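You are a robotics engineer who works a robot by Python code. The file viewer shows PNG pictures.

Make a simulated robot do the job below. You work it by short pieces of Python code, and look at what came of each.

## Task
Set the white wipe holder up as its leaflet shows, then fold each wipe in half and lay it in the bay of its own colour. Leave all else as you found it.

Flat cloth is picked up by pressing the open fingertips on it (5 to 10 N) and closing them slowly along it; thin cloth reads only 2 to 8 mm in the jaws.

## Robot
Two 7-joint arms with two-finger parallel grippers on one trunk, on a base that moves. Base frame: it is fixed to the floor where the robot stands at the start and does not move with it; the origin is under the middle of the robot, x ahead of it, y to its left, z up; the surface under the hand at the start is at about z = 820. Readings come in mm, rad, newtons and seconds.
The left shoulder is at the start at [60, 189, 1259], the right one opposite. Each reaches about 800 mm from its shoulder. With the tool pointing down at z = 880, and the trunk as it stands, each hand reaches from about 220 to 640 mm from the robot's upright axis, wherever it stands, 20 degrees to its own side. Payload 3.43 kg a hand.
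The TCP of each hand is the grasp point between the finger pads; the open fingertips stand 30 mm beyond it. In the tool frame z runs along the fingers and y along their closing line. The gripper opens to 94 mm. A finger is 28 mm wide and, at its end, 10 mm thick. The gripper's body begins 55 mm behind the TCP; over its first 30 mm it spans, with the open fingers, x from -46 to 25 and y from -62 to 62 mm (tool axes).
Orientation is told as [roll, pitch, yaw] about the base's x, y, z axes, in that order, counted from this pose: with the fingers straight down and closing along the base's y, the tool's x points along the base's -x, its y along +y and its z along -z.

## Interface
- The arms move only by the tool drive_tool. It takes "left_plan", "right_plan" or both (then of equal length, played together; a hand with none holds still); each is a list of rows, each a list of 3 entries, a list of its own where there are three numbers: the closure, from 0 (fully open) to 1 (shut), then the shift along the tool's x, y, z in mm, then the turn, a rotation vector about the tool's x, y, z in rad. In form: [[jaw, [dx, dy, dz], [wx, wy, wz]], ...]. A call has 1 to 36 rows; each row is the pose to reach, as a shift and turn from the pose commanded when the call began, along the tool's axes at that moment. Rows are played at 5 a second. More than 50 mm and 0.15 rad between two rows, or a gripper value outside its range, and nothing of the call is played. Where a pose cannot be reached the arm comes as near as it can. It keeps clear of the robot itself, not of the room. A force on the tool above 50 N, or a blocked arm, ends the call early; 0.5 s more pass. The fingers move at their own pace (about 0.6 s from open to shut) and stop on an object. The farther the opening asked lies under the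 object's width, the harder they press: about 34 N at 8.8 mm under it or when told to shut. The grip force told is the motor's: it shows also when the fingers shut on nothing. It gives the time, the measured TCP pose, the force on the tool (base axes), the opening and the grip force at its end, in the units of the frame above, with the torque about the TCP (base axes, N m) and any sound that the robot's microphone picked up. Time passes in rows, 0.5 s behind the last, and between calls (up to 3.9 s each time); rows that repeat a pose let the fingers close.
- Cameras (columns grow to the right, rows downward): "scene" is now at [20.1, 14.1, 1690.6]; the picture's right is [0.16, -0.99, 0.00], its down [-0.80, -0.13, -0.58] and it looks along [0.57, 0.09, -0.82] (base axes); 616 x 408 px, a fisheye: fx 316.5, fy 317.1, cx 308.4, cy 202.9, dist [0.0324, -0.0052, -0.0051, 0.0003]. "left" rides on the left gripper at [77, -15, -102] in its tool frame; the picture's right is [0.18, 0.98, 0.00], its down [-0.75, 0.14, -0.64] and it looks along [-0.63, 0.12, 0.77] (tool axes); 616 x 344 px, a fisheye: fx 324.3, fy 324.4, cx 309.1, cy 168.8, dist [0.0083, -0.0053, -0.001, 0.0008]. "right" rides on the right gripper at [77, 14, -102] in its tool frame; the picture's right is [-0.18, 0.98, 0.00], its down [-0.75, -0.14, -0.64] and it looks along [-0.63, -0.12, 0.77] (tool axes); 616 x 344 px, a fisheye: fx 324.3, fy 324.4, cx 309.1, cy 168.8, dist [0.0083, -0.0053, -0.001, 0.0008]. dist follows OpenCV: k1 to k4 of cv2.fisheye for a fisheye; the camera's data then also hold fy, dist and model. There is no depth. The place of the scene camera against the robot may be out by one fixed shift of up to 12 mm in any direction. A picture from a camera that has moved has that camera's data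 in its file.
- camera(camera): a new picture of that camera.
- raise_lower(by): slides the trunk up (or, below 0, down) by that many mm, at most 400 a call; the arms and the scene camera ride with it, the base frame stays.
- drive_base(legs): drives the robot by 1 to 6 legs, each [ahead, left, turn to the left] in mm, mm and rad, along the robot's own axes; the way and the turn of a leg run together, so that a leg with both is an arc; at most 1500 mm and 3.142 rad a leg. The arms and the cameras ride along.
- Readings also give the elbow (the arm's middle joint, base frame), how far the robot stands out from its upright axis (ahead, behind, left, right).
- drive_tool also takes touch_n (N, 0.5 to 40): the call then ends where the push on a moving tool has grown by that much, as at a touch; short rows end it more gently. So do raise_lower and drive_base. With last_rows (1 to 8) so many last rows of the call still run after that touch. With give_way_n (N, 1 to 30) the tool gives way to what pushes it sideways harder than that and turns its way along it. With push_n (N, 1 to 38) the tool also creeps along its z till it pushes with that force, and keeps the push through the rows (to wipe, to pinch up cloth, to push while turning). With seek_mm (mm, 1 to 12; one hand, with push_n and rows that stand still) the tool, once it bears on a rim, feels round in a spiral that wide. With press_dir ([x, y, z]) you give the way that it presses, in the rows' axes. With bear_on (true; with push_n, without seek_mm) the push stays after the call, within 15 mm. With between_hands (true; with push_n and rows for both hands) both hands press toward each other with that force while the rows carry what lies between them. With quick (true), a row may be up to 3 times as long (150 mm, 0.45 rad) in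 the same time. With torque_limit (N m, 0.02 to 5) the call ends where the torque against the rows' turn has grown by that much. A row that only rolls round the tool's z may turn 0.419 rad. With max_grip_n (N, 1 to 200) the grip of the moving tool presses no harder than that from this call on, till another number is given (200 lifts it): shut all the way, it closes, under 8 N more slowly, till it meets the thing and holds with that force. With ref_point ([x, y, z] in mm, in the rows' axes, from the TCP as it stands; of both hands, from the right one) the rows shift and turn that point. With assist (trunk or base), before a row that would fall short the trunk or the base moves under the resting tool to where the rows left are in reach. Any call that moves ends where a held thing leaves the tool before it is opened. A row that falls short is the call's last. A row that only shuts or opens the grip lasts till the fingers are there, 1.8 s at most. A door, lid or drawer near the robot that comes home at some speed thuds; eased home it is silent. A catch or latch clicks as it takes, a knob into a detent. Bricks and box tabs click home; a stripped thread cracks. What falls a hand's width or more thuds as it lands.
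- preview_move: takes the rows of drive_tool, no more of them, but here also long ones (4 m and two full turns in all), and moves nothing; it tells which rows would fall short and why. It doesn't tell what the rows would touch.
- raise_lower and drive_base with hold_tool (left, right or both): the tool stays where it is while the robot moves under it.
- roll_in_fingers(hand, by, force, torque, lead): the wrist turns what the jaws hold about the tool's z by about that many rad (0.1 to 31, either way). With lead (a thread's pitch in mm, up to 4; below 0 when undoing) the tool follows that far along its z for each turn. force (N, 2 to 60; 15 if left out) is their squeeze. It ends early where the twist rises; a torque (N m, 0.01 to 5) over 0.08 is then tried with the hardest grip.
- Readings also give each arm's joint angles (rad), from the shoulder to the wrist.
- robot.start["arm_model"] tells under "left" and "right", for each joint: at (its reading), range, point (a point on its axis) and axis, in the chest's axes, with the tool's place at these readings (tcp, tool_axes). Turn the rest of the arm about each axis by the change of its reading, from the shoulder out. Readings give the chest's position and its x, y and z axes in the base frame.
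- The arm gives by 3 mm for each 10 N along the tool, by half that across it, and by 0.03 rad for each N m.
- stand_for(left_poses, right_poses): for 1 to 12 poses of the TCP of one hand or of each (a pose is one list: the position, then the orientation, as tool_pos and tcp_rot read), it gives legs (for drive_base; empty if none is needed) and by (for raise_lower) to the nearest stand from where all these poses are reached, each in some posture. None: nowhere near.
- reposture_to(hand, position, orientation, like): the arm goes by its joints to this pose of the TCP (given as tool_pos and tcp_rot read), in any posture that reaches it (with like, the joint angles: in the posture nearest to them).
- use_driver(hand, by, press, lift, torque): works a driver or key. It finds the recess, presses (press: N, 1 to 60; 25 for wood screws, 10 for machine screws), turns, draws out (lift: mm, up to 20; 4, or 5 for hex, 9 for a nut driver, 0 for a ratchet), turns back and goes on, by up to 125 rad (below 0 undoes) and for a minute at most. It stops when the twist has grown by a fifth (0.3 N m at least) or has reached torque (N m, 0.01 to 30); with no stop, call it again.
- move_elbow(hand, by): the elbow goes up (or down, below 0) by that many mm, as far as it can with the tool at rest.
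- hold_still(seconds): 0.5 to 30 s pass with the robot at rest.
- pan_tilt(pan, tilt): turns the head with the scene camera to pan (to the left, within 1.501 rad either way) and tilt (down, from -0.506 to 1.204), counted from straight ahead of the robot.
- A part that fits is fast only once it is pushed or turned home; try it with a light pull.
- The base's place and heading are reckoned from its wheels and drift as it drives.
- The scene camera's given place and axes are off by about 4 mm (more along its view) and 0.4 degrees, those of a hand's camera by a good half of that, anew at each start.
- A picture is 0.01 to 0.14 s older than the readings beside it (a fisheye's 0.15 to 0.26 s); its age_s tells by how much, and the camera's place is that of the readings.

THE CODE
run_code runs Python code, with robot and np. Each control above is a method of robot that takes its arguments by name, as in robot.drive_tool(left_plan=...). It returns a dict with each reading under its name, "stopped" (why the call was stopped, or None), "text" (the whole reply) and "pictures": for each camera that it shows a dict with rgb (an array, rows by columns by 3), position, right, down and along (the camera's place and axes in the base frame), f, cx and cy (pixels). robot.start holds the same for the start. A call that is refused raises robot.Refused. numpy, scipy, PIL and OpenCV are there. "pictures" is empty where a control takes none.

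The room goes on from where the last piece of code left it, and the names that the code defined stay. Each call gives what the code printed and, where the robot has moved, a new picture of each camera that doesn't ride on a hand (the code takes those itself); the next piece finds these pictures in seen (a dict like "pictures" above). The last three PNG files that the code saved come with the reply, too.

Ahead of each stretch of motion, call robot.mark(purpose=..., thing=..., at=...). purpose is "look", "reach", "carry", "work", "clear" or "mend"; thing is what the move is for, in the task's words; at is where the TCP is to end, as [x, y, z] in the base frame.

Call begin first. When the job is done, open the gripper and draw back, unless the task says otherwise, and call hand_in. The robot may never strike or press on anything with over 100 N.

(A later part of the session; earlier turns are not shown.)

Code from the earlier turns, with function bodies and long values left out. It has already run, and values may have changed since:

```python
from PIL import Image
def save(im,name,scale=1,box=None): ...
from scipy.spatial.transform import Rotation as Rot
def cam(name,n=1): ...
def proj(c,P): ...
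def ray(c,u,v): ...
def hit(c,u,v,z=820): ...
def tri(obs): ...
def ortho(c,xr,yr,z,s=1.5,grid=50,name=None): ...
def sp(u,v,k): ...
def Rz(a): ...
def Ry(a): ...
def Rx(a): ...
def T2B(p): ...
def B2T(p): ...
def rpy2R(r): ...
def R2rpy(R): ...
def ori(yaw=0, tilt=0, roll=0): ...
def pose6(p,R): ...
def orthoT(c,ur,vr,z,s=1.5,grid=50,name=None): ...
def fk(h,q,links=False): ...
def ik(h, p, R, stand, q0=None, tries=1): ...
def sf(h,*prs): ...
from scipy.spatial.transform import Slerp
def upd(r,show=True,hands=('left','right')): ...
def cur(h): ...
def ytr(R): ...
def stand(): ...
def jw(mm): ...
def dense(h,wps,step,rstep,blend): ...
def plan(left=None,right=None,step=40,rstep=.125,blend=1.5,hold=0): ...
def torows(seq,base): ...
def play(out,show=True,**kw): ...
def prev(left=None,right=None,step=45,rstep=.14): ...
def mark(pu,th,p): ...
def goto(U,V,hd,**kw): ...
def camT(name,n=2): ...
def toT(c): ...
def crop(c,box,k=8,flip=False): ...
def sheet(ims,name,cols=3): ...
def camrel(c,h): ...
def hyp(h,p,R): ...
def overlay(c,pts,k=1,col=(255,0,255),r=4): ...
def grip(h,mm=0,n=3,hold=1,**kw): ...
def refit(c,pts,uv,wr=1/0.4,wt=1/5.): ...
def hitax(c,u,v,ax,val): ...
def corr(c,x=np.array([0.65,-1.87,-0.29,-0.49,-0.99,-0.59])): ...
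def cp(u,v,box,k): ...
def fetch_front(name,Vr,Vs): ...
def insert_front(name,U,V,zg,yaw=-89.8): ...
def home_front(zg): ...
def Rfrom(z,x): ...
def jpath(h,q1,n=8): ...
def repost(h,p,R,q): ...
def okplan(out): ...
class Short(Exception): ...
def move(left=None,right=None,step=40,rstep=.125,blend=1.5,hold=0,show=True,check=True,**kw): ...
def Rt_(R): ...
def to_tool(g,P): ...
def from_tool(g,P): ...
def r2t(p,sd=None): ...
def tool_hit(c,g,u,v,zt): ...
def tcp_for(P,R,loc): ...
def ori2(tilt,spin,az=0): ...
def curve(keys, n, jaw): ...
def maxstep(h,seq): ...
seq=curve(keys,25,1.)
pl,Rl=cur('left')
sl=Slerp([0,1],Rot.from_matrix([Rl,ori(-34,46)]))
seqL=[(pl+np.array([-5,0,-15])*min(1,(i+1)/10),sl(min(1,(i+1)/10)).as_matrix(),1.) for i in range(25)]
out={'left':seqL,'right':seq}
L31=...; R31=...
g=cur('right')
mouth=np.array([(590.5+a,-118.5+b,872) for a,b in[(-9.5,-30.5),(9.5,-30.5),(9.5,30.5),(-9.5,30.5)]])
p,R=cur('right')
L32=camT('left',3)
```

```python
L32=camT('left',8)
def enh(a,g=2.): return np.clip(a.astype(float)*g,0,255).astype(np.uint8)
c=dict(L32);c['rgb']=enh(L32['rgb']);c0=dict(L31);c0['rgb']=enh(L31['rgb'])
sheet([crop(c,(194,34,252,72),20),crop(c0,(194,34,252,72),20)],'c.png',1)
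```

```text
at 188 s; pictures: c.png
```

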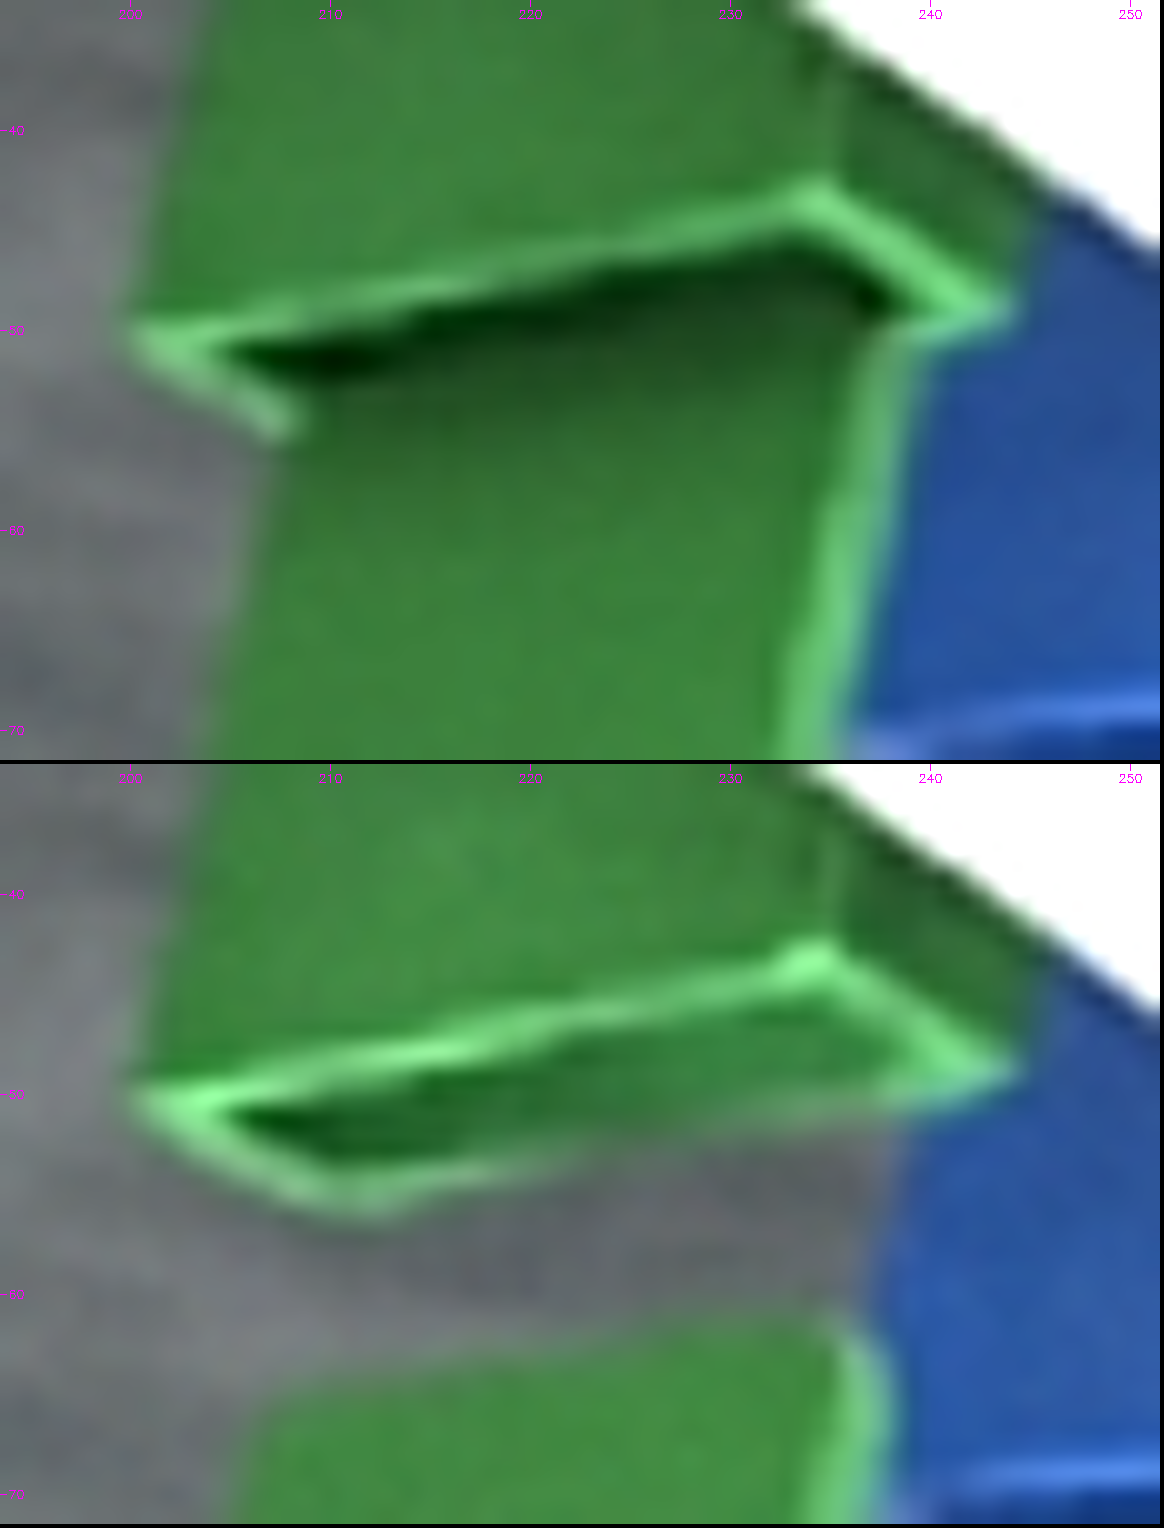

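```python
p,R=cur('right');mark('mend','green scraper',p+[-2.5,3,-45])
r=move(right=[(p+[-2.5,3,1],R,None,2.5),(p+[-2.5,3,-52],R)],step=5,blend=.2,touch_n=4)
print(from_tool(cur('right'),(155,0,25)))
L32=camT('left',3);sheet([crop(L32,(60,0,280,200),5)],'c.png',2)
```

```text
t 189.4 stopped: stopped in row 5 (right hand): the force on the tool changed by as much as was asked; the commanded pose now lies on the row's line, as far along as the tool got
  | right joints allow a turn about the tool's z of: [2.967, -3.316] | stopped in row 5 (right hand): the force on the tool changed by as much as was asked; the commanded pose now lies on the row's line, as far along as the tool got
  right [ 561.9 -116.1 1024.9] ytr [ 114.2   89.4 -113.4] F [0.6 1.9 1.7] M [ 0.01  0.29 -0.34] open 22.9 grip 28.5 q [-0.62  0.64  0.87  1.93  0.99 -1.74  0.24]
[ 587.60635355 -117.3246553   870.01617436]
at 189 s; pictures: scene, c.png
```

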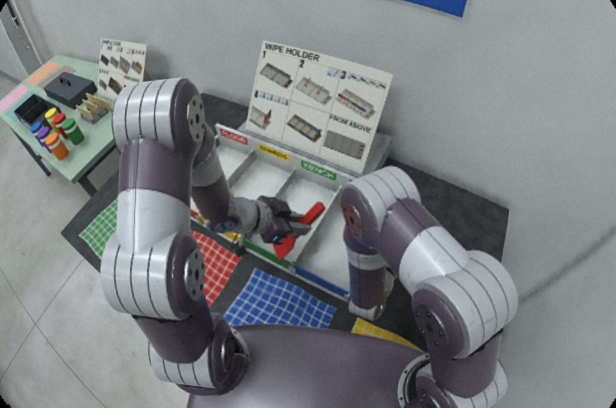

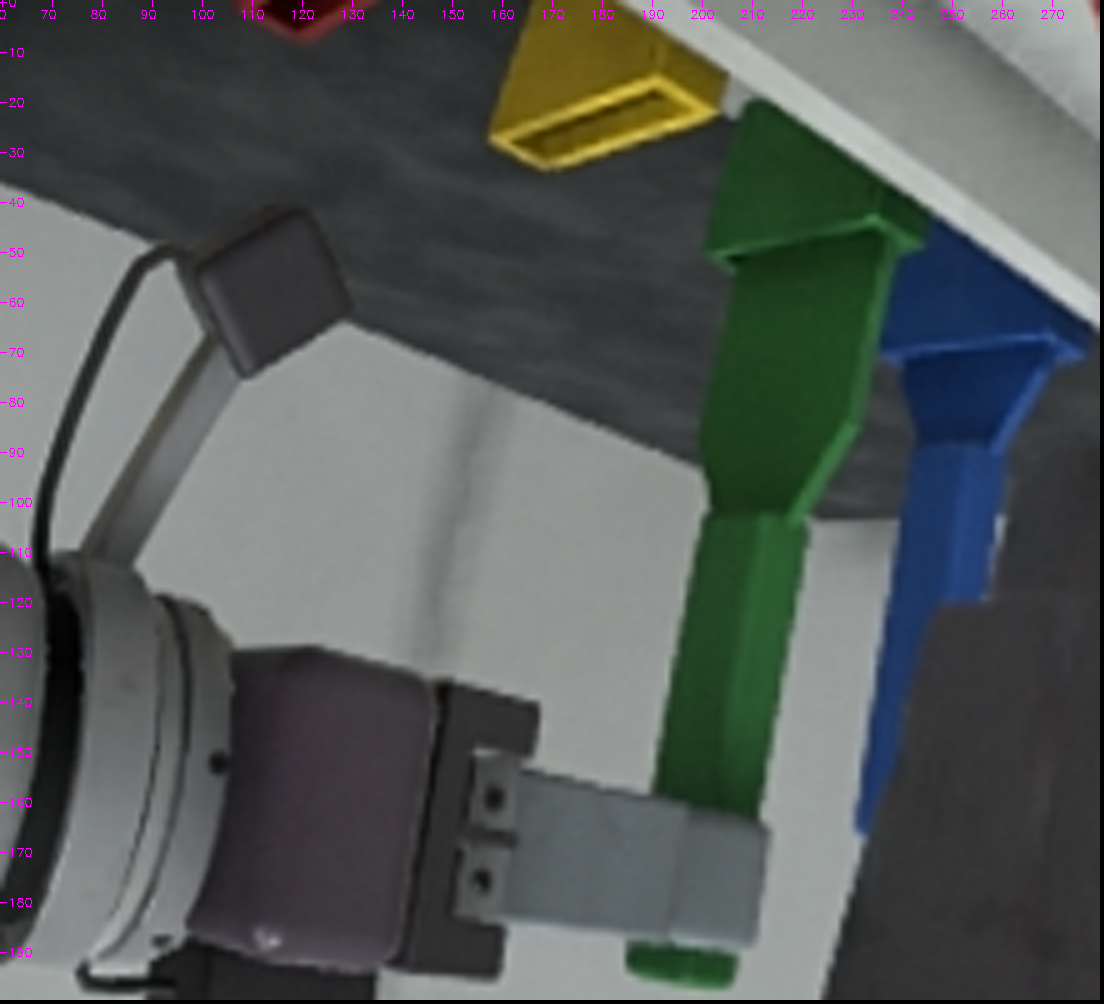

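```python
L33=camT('left',10)
c=dict(L33);c['rgb']=enh(L33['rgb'],2.5)
sheet([crop(c,(194,34,252,72),20)],'c.png',1)
print(Rt_(cur('right')[1]).round(4))
```

```text
[[ 0.0044 -0.014   0.9999]
 [-0.0098  0.9999  0.014 ]
 [-0.9999 -0.0099  0.0043]]
at 189 s; pictures: c.png
```

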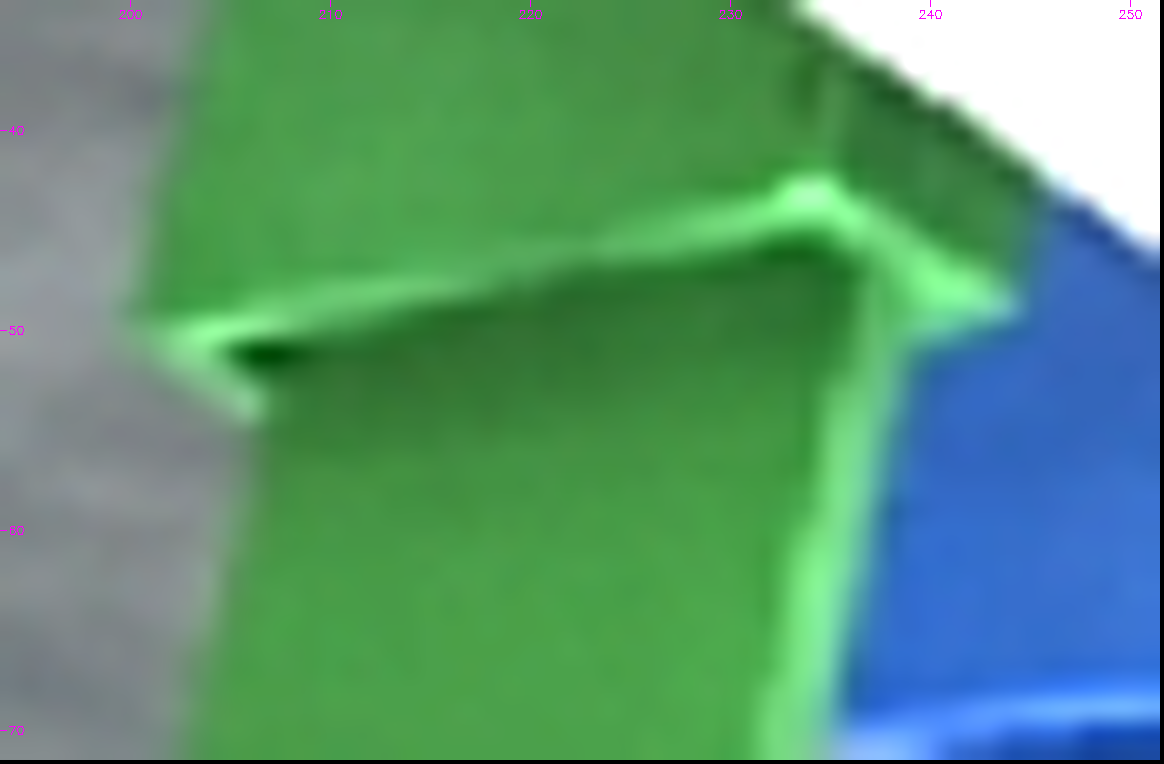

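```python
p,R=cur('right')
r=play({'right':[(p+[0,0,-.8],R,1.)]+[(p+[0,0,-1.6],R,1.)]*3})
print(from_tool(cur('right'),(155,0,25)))
```

```text
t 190.2 stopped: None
  | right joints allow a turn about the tool's z of: [2.967, -3.316]
  right [ 561.7 -116.6 1024.4] ytr [ 146.7   89.4 -146. ] F [-0.3 -0.7  7.8] M [-0.24  0.29 -0.39] open 22.9 grip 28.5 q [-0.62  0.64  0.87  1.92  0.99 -1.74  0.24]
[ 588.12852652 -117.24042759  869.63276575]
at 190 s; pictures: scene
```

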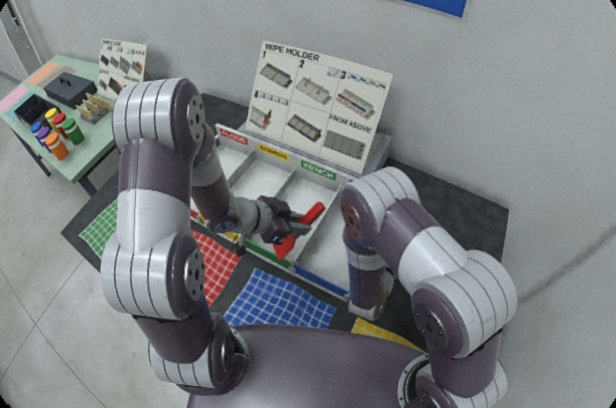

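```python
p,R=cur('right')
r=move(right=[(p+[-.3,-2.5,1],R,None,2.5),(p+[-.3,-2.5,-50],R)],step=5,blend=.2,touch_n=7)
print(from_tool(cur('right'),(155,0,25)))
L32=camT('left',3);sheet([crop(L32,(60,0,280,200),5)],'c.png',2)
```

```text
t 193.1 stopped: stopped in row 12 (right hand): the force on the tool changed by as much as was asked; the commanded pose now lies on the row's line, as far along as the tool got
  | right joints allow a turn about the tool's z of: [2.967, -3.316] | stopped in row 12 (right hand): the force on the tool changed by as much as was asked; the commanded pose now lies on the row's line, as far along as the tool got
  right [ 561.8 -117.7  982.1] ytr [ 177.2   89.7 -176.4] F [0.8 2.4 2.2] M [ 0.06  0.26 -0.37] open 22.9 grip 28.6 q [-0.62  0.79  0.9   1.79  0.99 -1.77  0.28]
[ 587.58375187 -117.34124969  827.22145576]
at 193 s; pictures: scene, c.png
```

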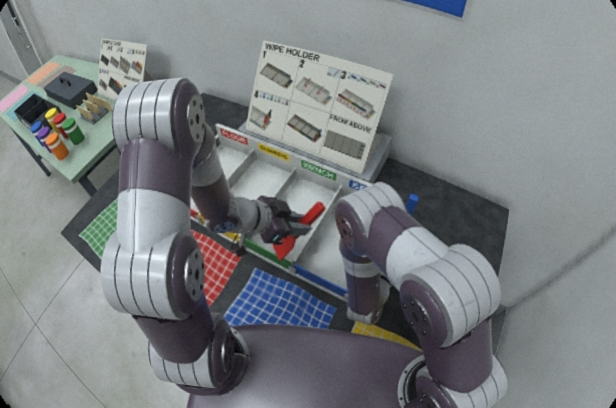

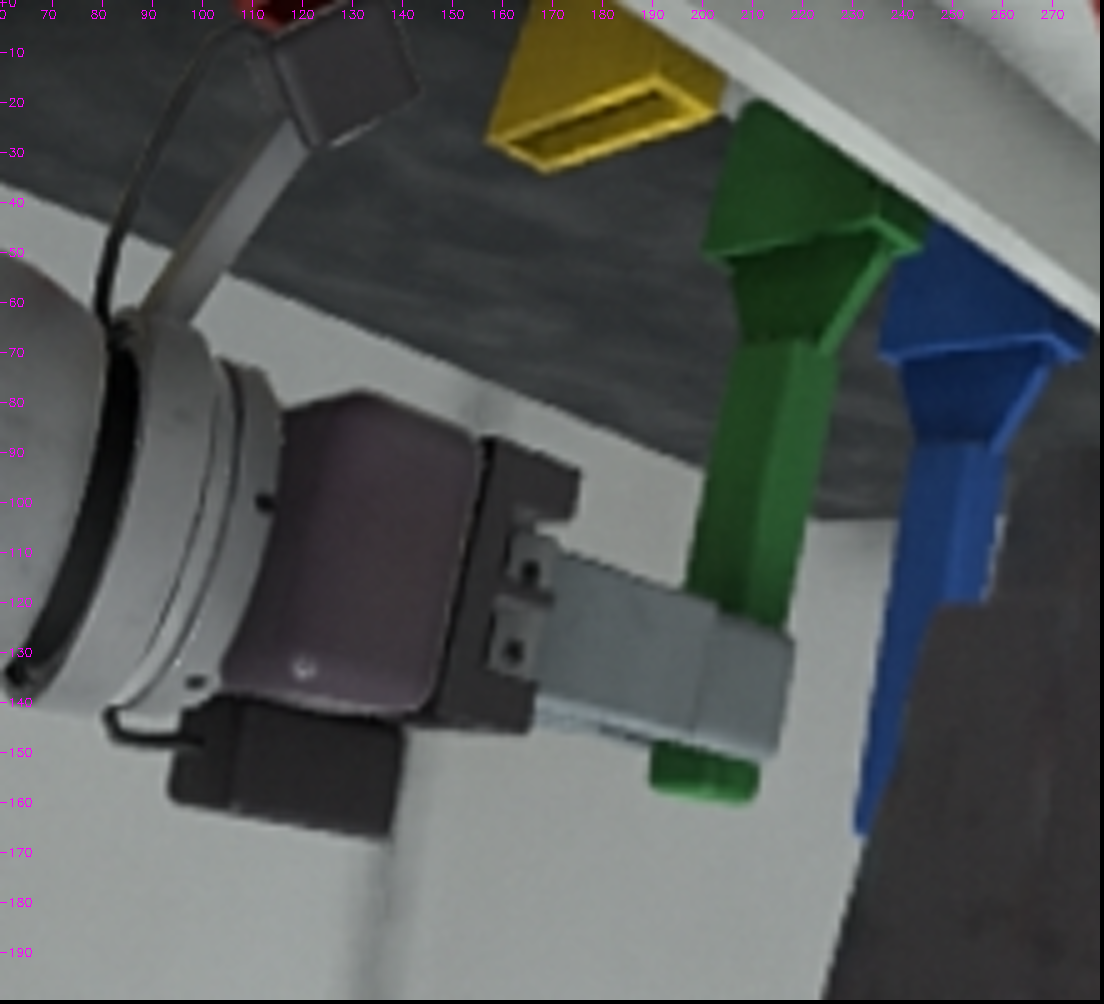

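```python
p,R=cur('right');mark('clear','green scraper',p+[-25,0,55])
move(right=[(p+[0,0,.4],R,48,.25),(p+[-25,0,55],R,50,25)],blend=1)
mark('reach','yellow scraper',(303,-271,1037))
goto(-100,-150,1)
S34=camT('scene',6)
ortho(S34,(80,760),(-500,300),823,1.8,name='o.png')
```

```text
t 195.0 stopped: None
  | right joints allow a turn about the tool's z of: [2.967, -3.316]
  right [ 536.9 -117.5 1037.1] ytr [ 131.9   89.8 -131. ] F [0.7 2.  2.1] M [ 0.05  0.3  -0.32] open 48.1 grip 0.0 q [-0.72  0.57  0.9   1.99  1.09 -1.72  0.28]
t 197.2 stopped: None
  left [ 288.   -32.8 1013.6] ytr [-54.1  46.1   0.1] F [-0.4 -0.6 -0.6] M [ 0.1  -0.04  0.14] open 22.9 grip 34.2 q [ 0.17  0.34  0.48  2.23 -1.2  -0.77  0.11]
  right [ 297.  -271.4 1037.7] ytr [ 134.    89.7 -152.9] F [1.  1.6 2.1] M [ 0.14  0.27 -0.31] open 48.1 grip 0.0 q [-0.73  0.57  0.9   1.99  1.09 -1.73  0.28]
stand [-1.018e+02 -1.494e+02  7.000e-01  1.190e+03]
at 197 s; pictures: scene, o.png
```

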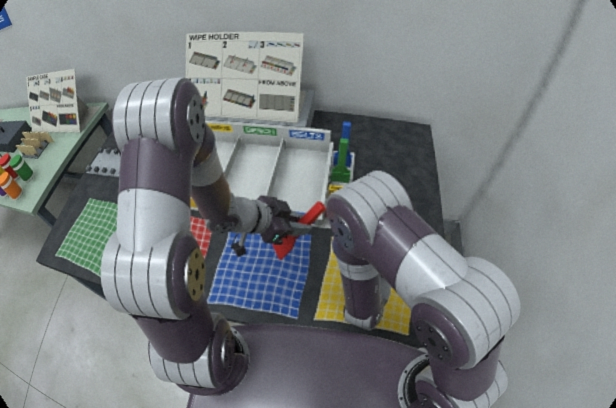

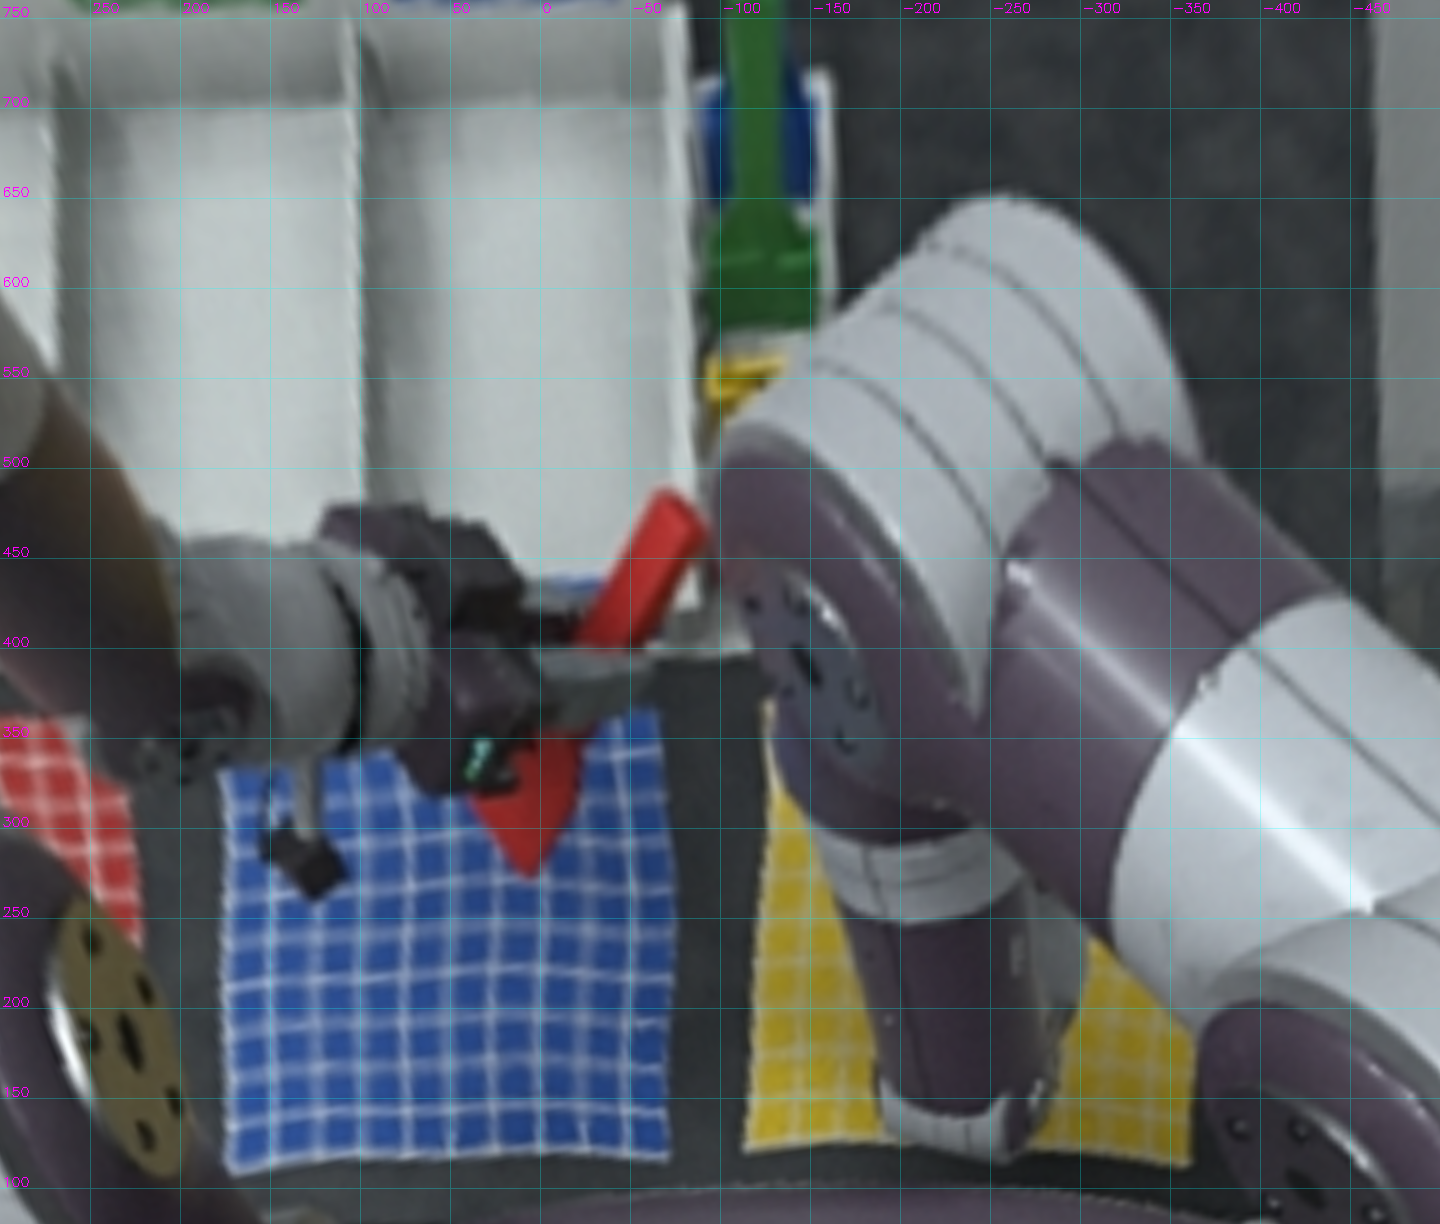

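```python
p,R=cur('right')
keys=[(0,*p,90,0,-19),(7,300,-360,1020,60,-45,-14),(14,245,-410,990,28,-105,-17),(20,200,-420,955,8,-150,-20),(25,178,-420,935,0,-160,-20)]
seq=curve(keys,27,jw(50));print(maxstep('right',seq),okplan({'right':seq}))
print(ik('right',(168,-420,853),ori(-180),stand(),q0=[.4,.6,.8,2,0,-.3,2.7]))
LO=((385,95,1012),ori(-42,46))
pl,Rl=cur('left');sl=Slerp([0,1],Rot.from_matrix([Rl,LO[1]]))
ss=lambda x:(lambda t:t*t*(3-2*t))(min(1,x))
seqL=[(pl+(np.array(LO[0])-pl)*ss((i+1)/12),sl(ss((i+1)/12)).as_matrix(),1.) for i in range(27)]
print(okplan({'left':seqL,'right':seq}))
c=hyp('left',*LO);c['rgb']=L33['rgb'];Image.fromarray(overlay(c,[(517,-120,872),(446,-120,872),(492,-120,1000)])).save('c.png')
```

```text
(np.float64(14.156371661894655), 0.17072642164481697) True
(np.float64(0.0), array([ 0.39,  0.56,  0.76,  2.03,  0.  , -0.21,  2.76]))
True
at 197 s; pictures: scene, c.png
```

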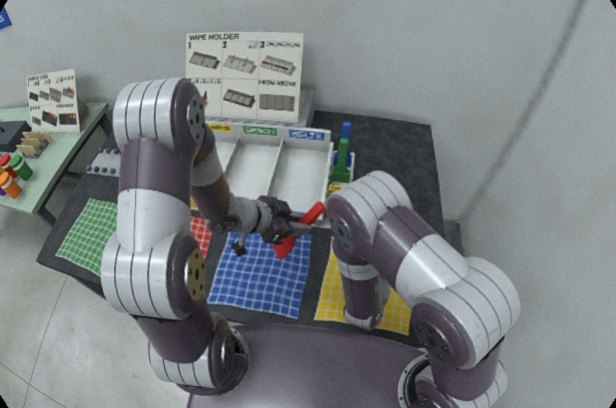

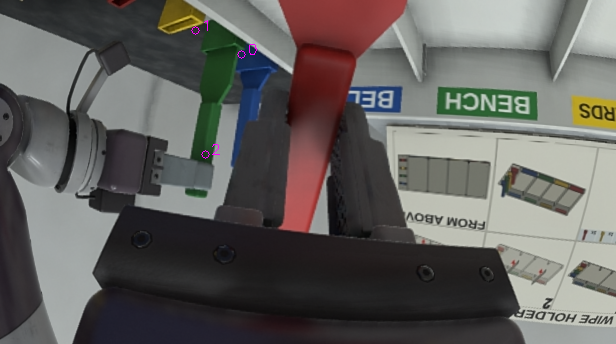

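```python
seq=curve(keys,32,jw(50));print(maxstep('right',seq))
seqL+= [seqL[-1]]*5
mark('reach','yellow scraper',(178,-420,935))
out={'left':seqL,'right':seq}
if okplan(out):
    play(out)
    R35=camT('right',3);L35=camT('left',4);S35=camT('scene',6);save(R35,'r.png',2);save(L35,'l.png',2)
    ortho(R35,(110,260),(-480,-360),837,5,10,name='o.png')
```

```text
(np.float64(11.978665028042958), 0.14397694314234155)
t 204.2 stopped: None
  | left joints allow a turn about the tool's z of: [4.014, -2.443] | right joints allow a turn about the tool's z of: [2.967, -6.283]
  left [ 386.    94.4 1011.7] ytr [-41.9  45.9  -0.1] F [-0.2 -0.4 -0.4] M [ 0.07 -0.    0.1 ] open 22.9 grip 33.9 q [ 0.43  0.57  0.32  1.9  -1.53 -0.73  0.49]
  right [ 178.8 -421.   935.1] ytr [ 1.799e+02 -1.000e-01  1.000e-01] F [0.3 0.4 0.5] M [-0.05  0.03 -0.01] open 48.1 grip 0.0 q [0.38 0.32 0.6  2.21 0.11 0.   2.67]
at 204 s; pictures: scene, r.png, l.png, o.png
```

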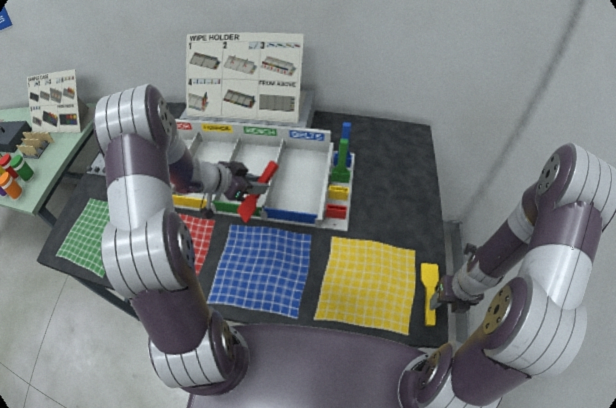

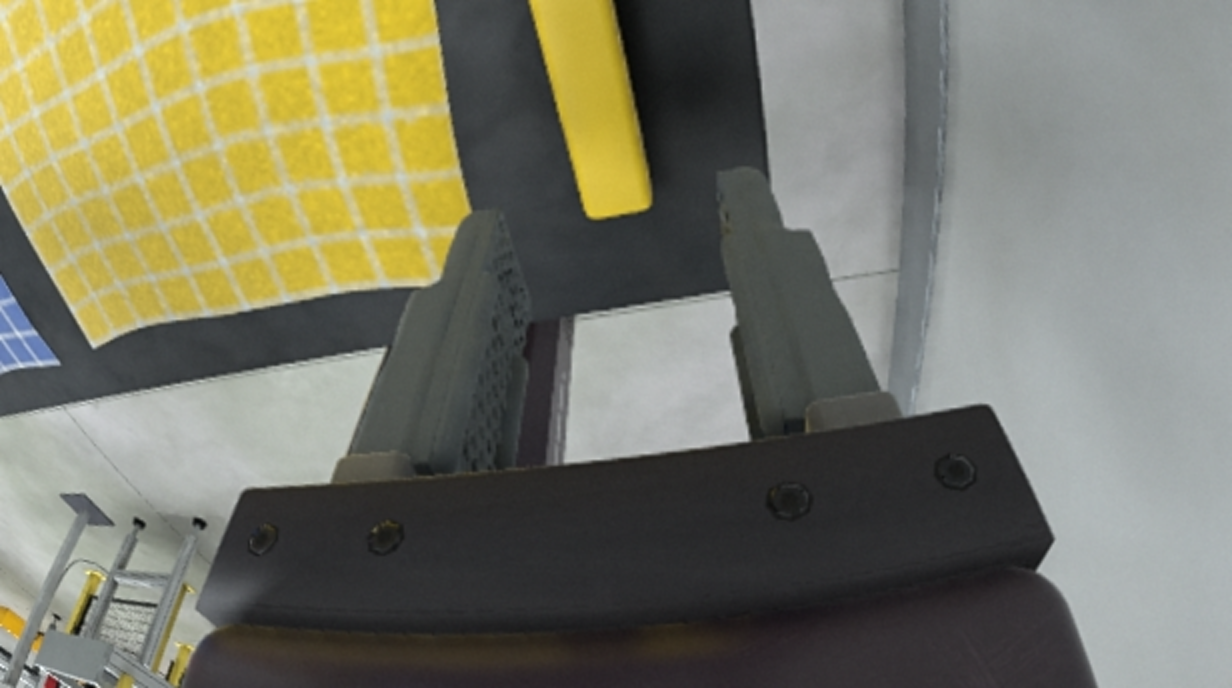

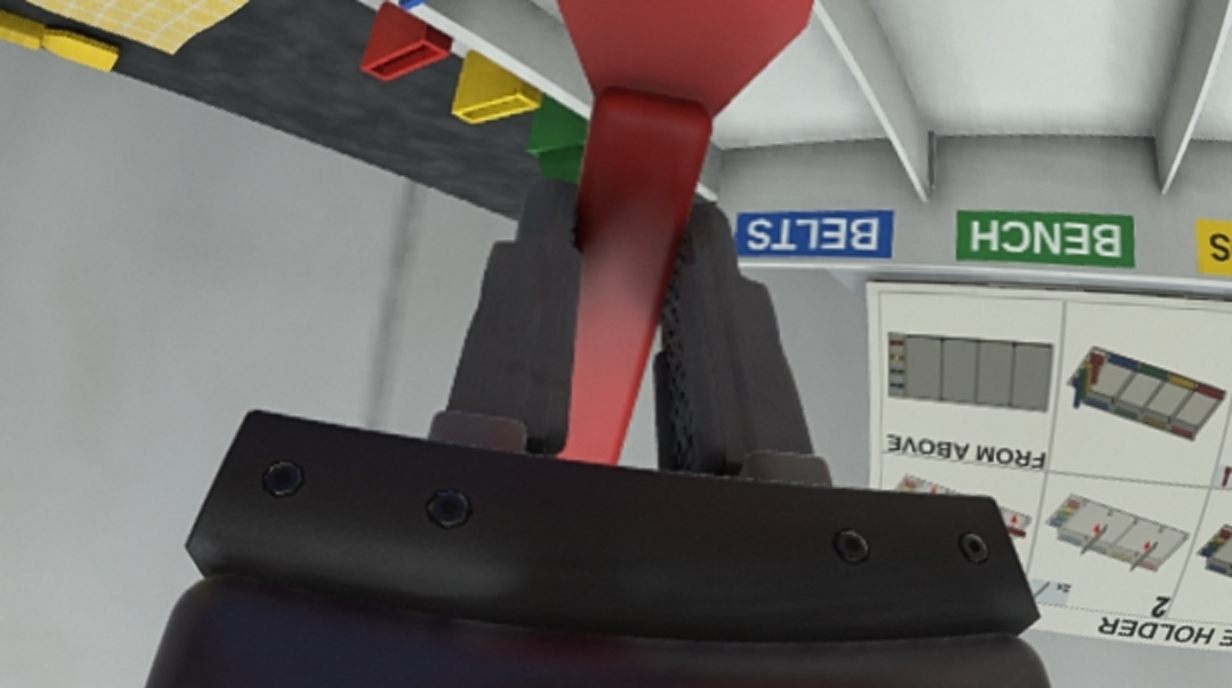

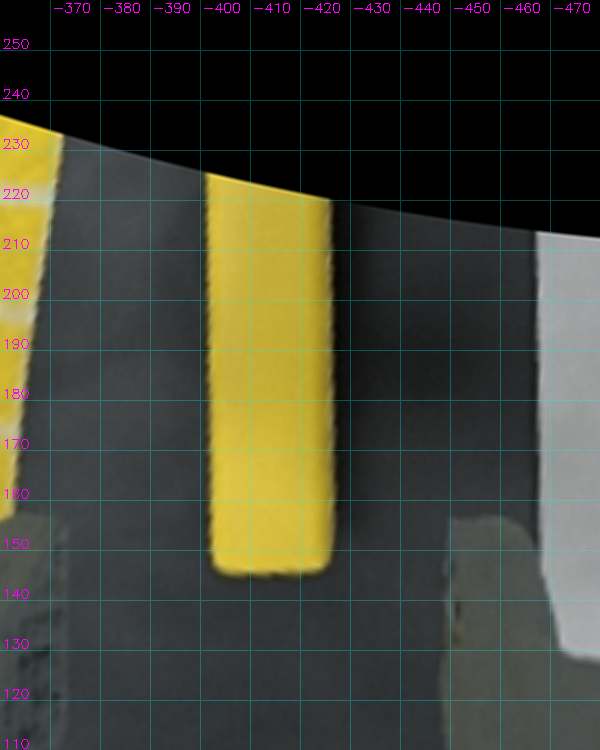

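```python
Ry_=ori(-179.7);tg=np.array((170,-413.6,852.5))
mark('reach','yellow scraper',tg)
move(right=[(tg+[0,0,35],Ry_,44),(tg+[0,0,8],Ry_,42,20)],step=30,blend=1)
move(right=[(tg,Ry_,42)],step=4,blend=.2,touch_n=4)
R36=camT('right',1)
grip('right',0,n=3,hold=1);GYl=cur('right')
R37=camT('right',1);sheet([R36['rgb'],R37['rgb']],'c.png',2)
ortho(S35,(400,620),(-200,-60),872,5,10,name='o.png')
print(hit(R37,*[308,178],837))
```

```text
t 205.4 stopped: None
  | right joints allow a turn about the tool's z of: [2.967, -6.283]
  right [ 169.3 -413.4  859.8] ytr [-179.7    0.4    0. ] F [0.3 0.4 0.4] M [-0.06  0.03  0.  ] open 42.2 grip 0.1 q [ 0.36  0.21  1.19  1.77  0.1  -0.02  2.69]
t 206.7 stopped: None
  | right joints allow a turn about the tool's z of: [2.967, -6.283]
  right [ 170.5 -413.1  853.1] ytr [-1.798e+02 -2.000e-01 -1.000e-01] F [0.2 0.5 0.3] M [-0.07  0.02 -0.01] open 42.2 grip 0.0 q [0.36 0.11 1.35 1.64 0.1  0.03 2.68]
t 208.2 stopped: None
  | right joints allow a turn about the tool's z of: [2.967, -6.283]
  right [ 169.6 -412.5  852.5] ytr [-1.798e+02 -1.000e-01 -1.000e-01] F [-0.1  0.3  0.3] M [-0.07  0.01 -0.02] open 22.9 grip 30.6 q [0.36 0.13 1.34 1.66 0.09 0.02 2.7 ]
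[ 142.6178293  -406.28812232  837.        ]
at 208 s; pictures: scene, c.png, o.png
```

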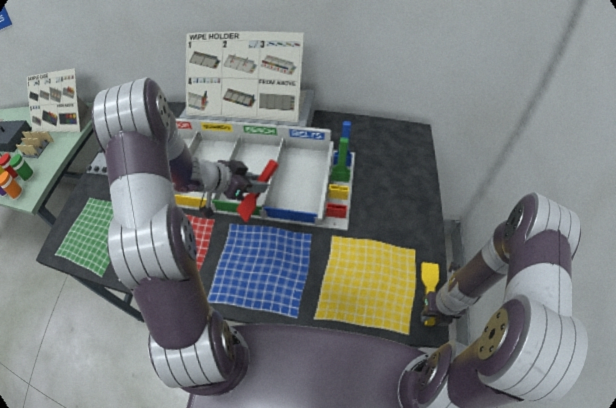

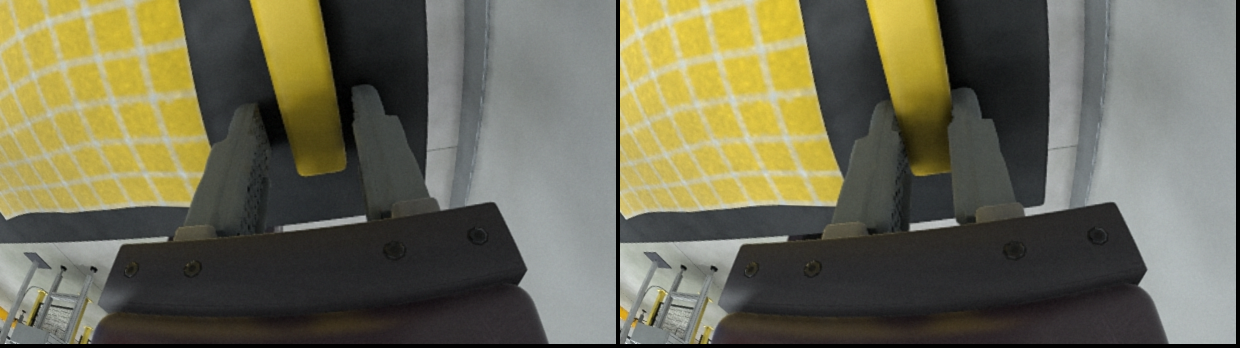

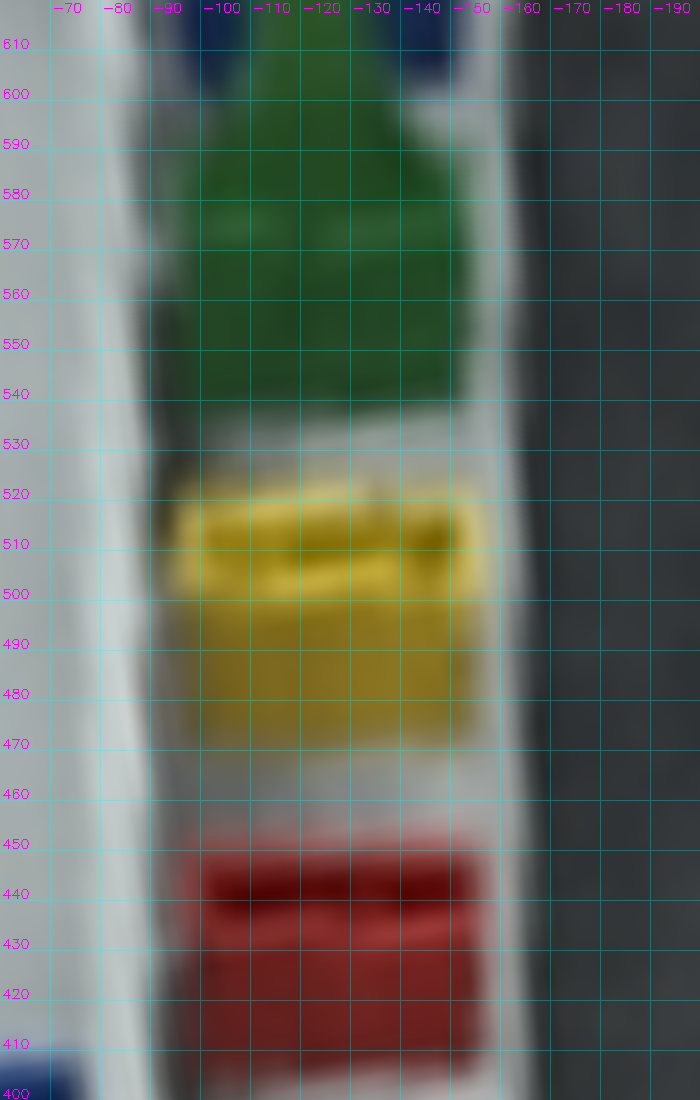

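```python
YT=(155,0,22.5)
p,R=cur('right');Rf=ori2(90,0,1.5);tg=tcp_for((515.5,-122,886),Rf,YT);print(tg)
keys=[(0,*p,0,-160,-19.8),(3,175,-412,900,1,-152,-19.8),(10,240,-412,985,20,-112,-19),(17,330,-370,1035,48,-62,-13),(24,450,-220,1055,78,-16,-3),(28,490,-135,1052,89,-1,1.3),(31,*tg,90,0,1.5)]
seq=curve(keys,31,1.);print(maxstep('right',seq));ok=okplan({'right':seq});print(ok)
print(np.round([from_tool((a,b),YT) for a,b,_ in seq[::3]]).tolist())
if ok and maxstep('right',seq)[1]<.149:
    mark('carry','yellow scraper',tg);play({'right':seq})
    L38=camT('left',6);S38=camT('scene',6)
    sheet([crop(L38,(215,20,285,120),10),crop(S38,(315,140,375,210),12)],'c.png',2)
```

```text
[ 493.00771019 -122.58898134 1041.        ]
(np.float64(31.29208410460027), 0.16242047637991816)
PREVIEW: right hand would fall short: row 28 (row 28: joint 5 at its end (1 is at the shoulder); short by 9.0 mm and 3.543 rad; another posture of the arm reaches the last pose; with assist the robot looks for a place from which the rows are in reach)
False
[[325.0, -406.0, 847.0], [331.0, -379.0, 896.0], [344.0, -337.0, 948.0], [346.0, -296.0, 984.0], [335.0, -259.0, 993.0], [327.0, -233.0, 976.0], [347.0, -220.0, 944.0], [402.0, -195.0, 915.0], [463.0, -166.0, 901.0], [510.0, -132.0, 897.0], [516.0, -122.0, 886.0]]
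at 208 s; pictures: scene
```

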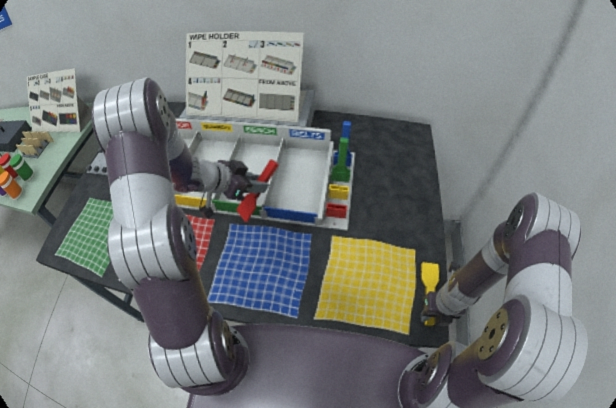

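```python
def shoulder(h):
    return r2t((59.3,187.8 if h=='left' else -189.8,0))
def azi(h,U,V):
    s=shoulder(h);return np.degrees(np.arctan2(V-s[1],U-s[0]))
def K(t,U,V,z,tilt,yaw,h='right',az=None):
    a=azi(h,U,V) if az is None else az
    return (t,U,V,z,tilt,yaw-a,a)
keys=[K(0,*p,0,-179.8),K(3,180,-414,895,4,-172),K(10,255,-420,975,26,-125),K(17,340,-400,1030,52,-72),K(25,450,-240,1055,79,-17,az=-3),K(29,490,-135,1052,89,0,az=1.3),K(32,*tg,90,1.5,az=1.5)]
seq=curve(keys,35,1.);print(maxstep('right',seq));ok=okplan({'right':seq});print(ok)
print(np.round([from_tool((a,b),YT) for a,b,_ in seq[::3]]).tolist())
if ok and maxstep('right',seq)[1]<.149:
    mark('carry','yellow scraper',tg);play({'right':seq})
    L38=camT('left',6);S38=camT('scene',6)
    sheet([crop(L38,(215,20,285,120),10),crop(S38,(315,140,375,210),12)],'c.png',2)
```

```text
(np.float64(31.190292485171987), 0.13624750678698497)
PREVIEW: right hand would fall short: row 32 (row 32: joint 5 at its end (1 is at the shoulder); short by 6.0 mm and 3.578 rad; another posture of the arm reaches the last pose; with assist the robot looks for a place from which the rows are in reach)
False
[[327.0, -408.0, 846.0], [338.0, -386.0, 893.0], [350.0, -346.0, 940.0], [351.0, -304.0, 972.0], [341.0, -276.0, 984.0], [333.0, -260.0, 978.0], [338.0, -260.0, 957.0], [364.0, -251.0, 931.0], [407.0, -227.0, 911.0], [456.0, -193.0, 901.0], [505.0, -137.0, 897.0], [515.0, -123.0, 890.0]]
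at 208 s; pictures: scene
```

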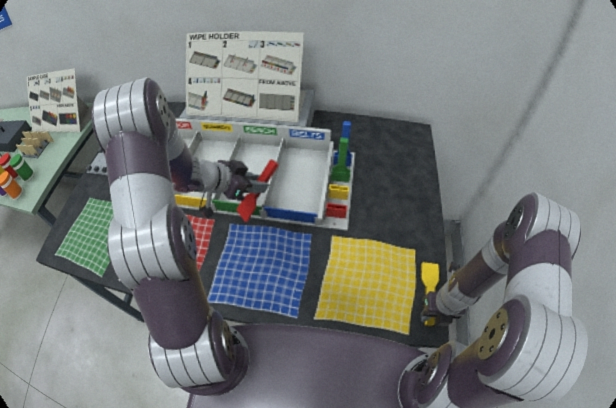

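```python
keys=[K(0,*p,0,-179.8),K(2,182,-416,872,9,-179),K(5,215,-422,915,24,-165),K(12,280,-425,985,48,-112),K(19,350,-390,1035,68,-62),K(26,450,-240,1055,84,-17,az=-3),K(30,490,-135,1052,89.5,0,az=1.3),K(33,*tg,90,1.5,az=1.5)]
seq=curve(keys,35,1.);print(maxstep('right',seq));ok=okplan({'right':seq});print(ok)
print(np.round([from_tool((a,b),YT) for a,b,_ in seq[::3]]).tolist())
if ok and maxstep('right',seq)[1]<.149:
    mark('carry','yellow scraper',tg);play({'right':seq})
    L38=camT('left',6);S38=camT('scene',6)
    sheet([crop(L38,(215,20,285,120),10),crop(S38,(315,140,375,210),12)],'c.png',2)
```

```text
(np.float64(32.25814034576437), 0.1443634739428227)
PREVIEW: right hand would fall short: row 32 (row 32: joint 5 at its end (1 is at the shoulder); short by 7.0 mm and 3.543 rad; another posture of the arm reaches the last pose; with assist the robot looks for a place from which the rows are in reach)
False
[[331.0, -413.0, 849.0], [355.0, -399.0, 919.0], [367.0, -356.0, 971.0], [359.0, -309.0, 988.0], [348.0, -283.0, 983.0], [342.0, -269.0, 970.0], [347.0, -263.0, 952.0], [373.0, -259.0, 928.0], [418.0, -234.0, 911.0], [465.0, -197.0, 902.0], [506.0, -139.0, 898.0], [515.0, -123.0, 890.0]]
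at 208 s; pictures: scene
```

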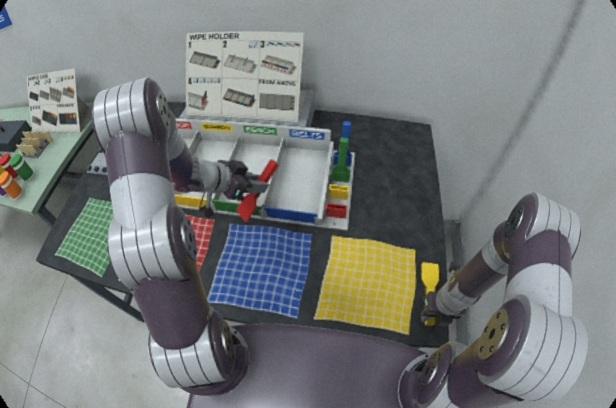

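```python
def torows(seq,base):
    p0,R0=base;rows=[];last=np.zeros(3)
    for p,R,j in seq:
        v=Rot.from_matrix(R0.T@R).as_rotvec();n=np.linalg.norm(v)
        if n>1e-6:
            v2=v-2*np.pi*v/n
            if np.linalg.norm(v2-last)<np.linalg.norm(v-last): v=v2
        last=v
        rows.append([round(float(np.clip(j,0,1)),4),[float(x) for x in R0.T@T2B(p-p0)],[float(x) for x in v]])
    return rows
keys=[K(0,*p,0,-179.8),K(3,182,-415,885,9,-174),K(11,265,-422,978,36,-118),K(18,345,-395,1032,60,-66),K(25,450,-240,1055,82,-17,az=-3),K(29,490,-135,1052,89.5,0,az=1.3),K(32,*tg,90,1.5,az=1.5)]
seq=curve(keys,33,1.);print(maxstep('right',seq));ok=okplan({'right':seq});print(ok)
if ok and maxstep('right',seq)[1]<.149:
    mark('carry','yellow scraper',tg);play({'right':seq})
    L38=camT('left',6);S38=camT('scene',6)
    sheet([crop(L38,(215,20,285,120),10),crop(S38,(315,140,375,210),12)],'c.png',2)
```

```text
(np.float64(33.47487352560603), 0.15258032038782895)
True
at 208 s; pictures: scene
```

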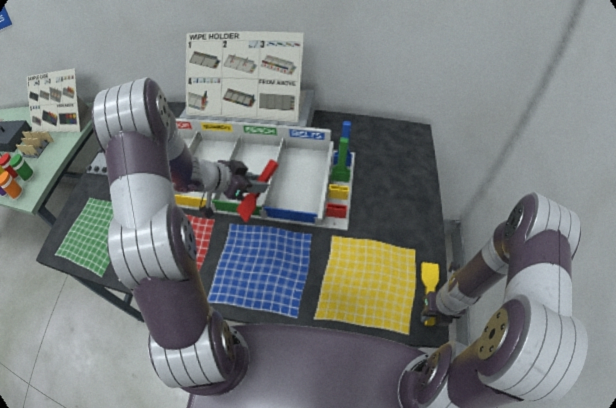

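```python
seq=curve(keys,36,1.);print(maxstep('right',seq))
mark('carry','yellow scraper',tg)
try: play({'right':seq})
except robot.Refused as e:
    print('refused',e);play({'right':seq[:18]});play({'right':seq[18:]})
L38=camT('left',6);S38=camT('scene',6)
sheet([crop(L38,(215,20,285,120),10),crop(S38,(315,140,375,210),12)],'c.png',2)
```

```text
(np.float64(30.847111328219146), 0.1399342349723286)
t 215.9 stopped: None
  | right joints allow a turn about the tool's z of: [3.316, -2.793]
  right [ 492.4 -120.8 1042.1] ytr [-114.    89.7  115.5] F [1.2 1.  1.5] M [ 0.05  0.28 -0.17] open 22.9 grip 30.5 q [-0.56  0.67  0.88  1.22  0.57 -1.26 -0.19]
at 216 s; pictures: scene, c.png
```

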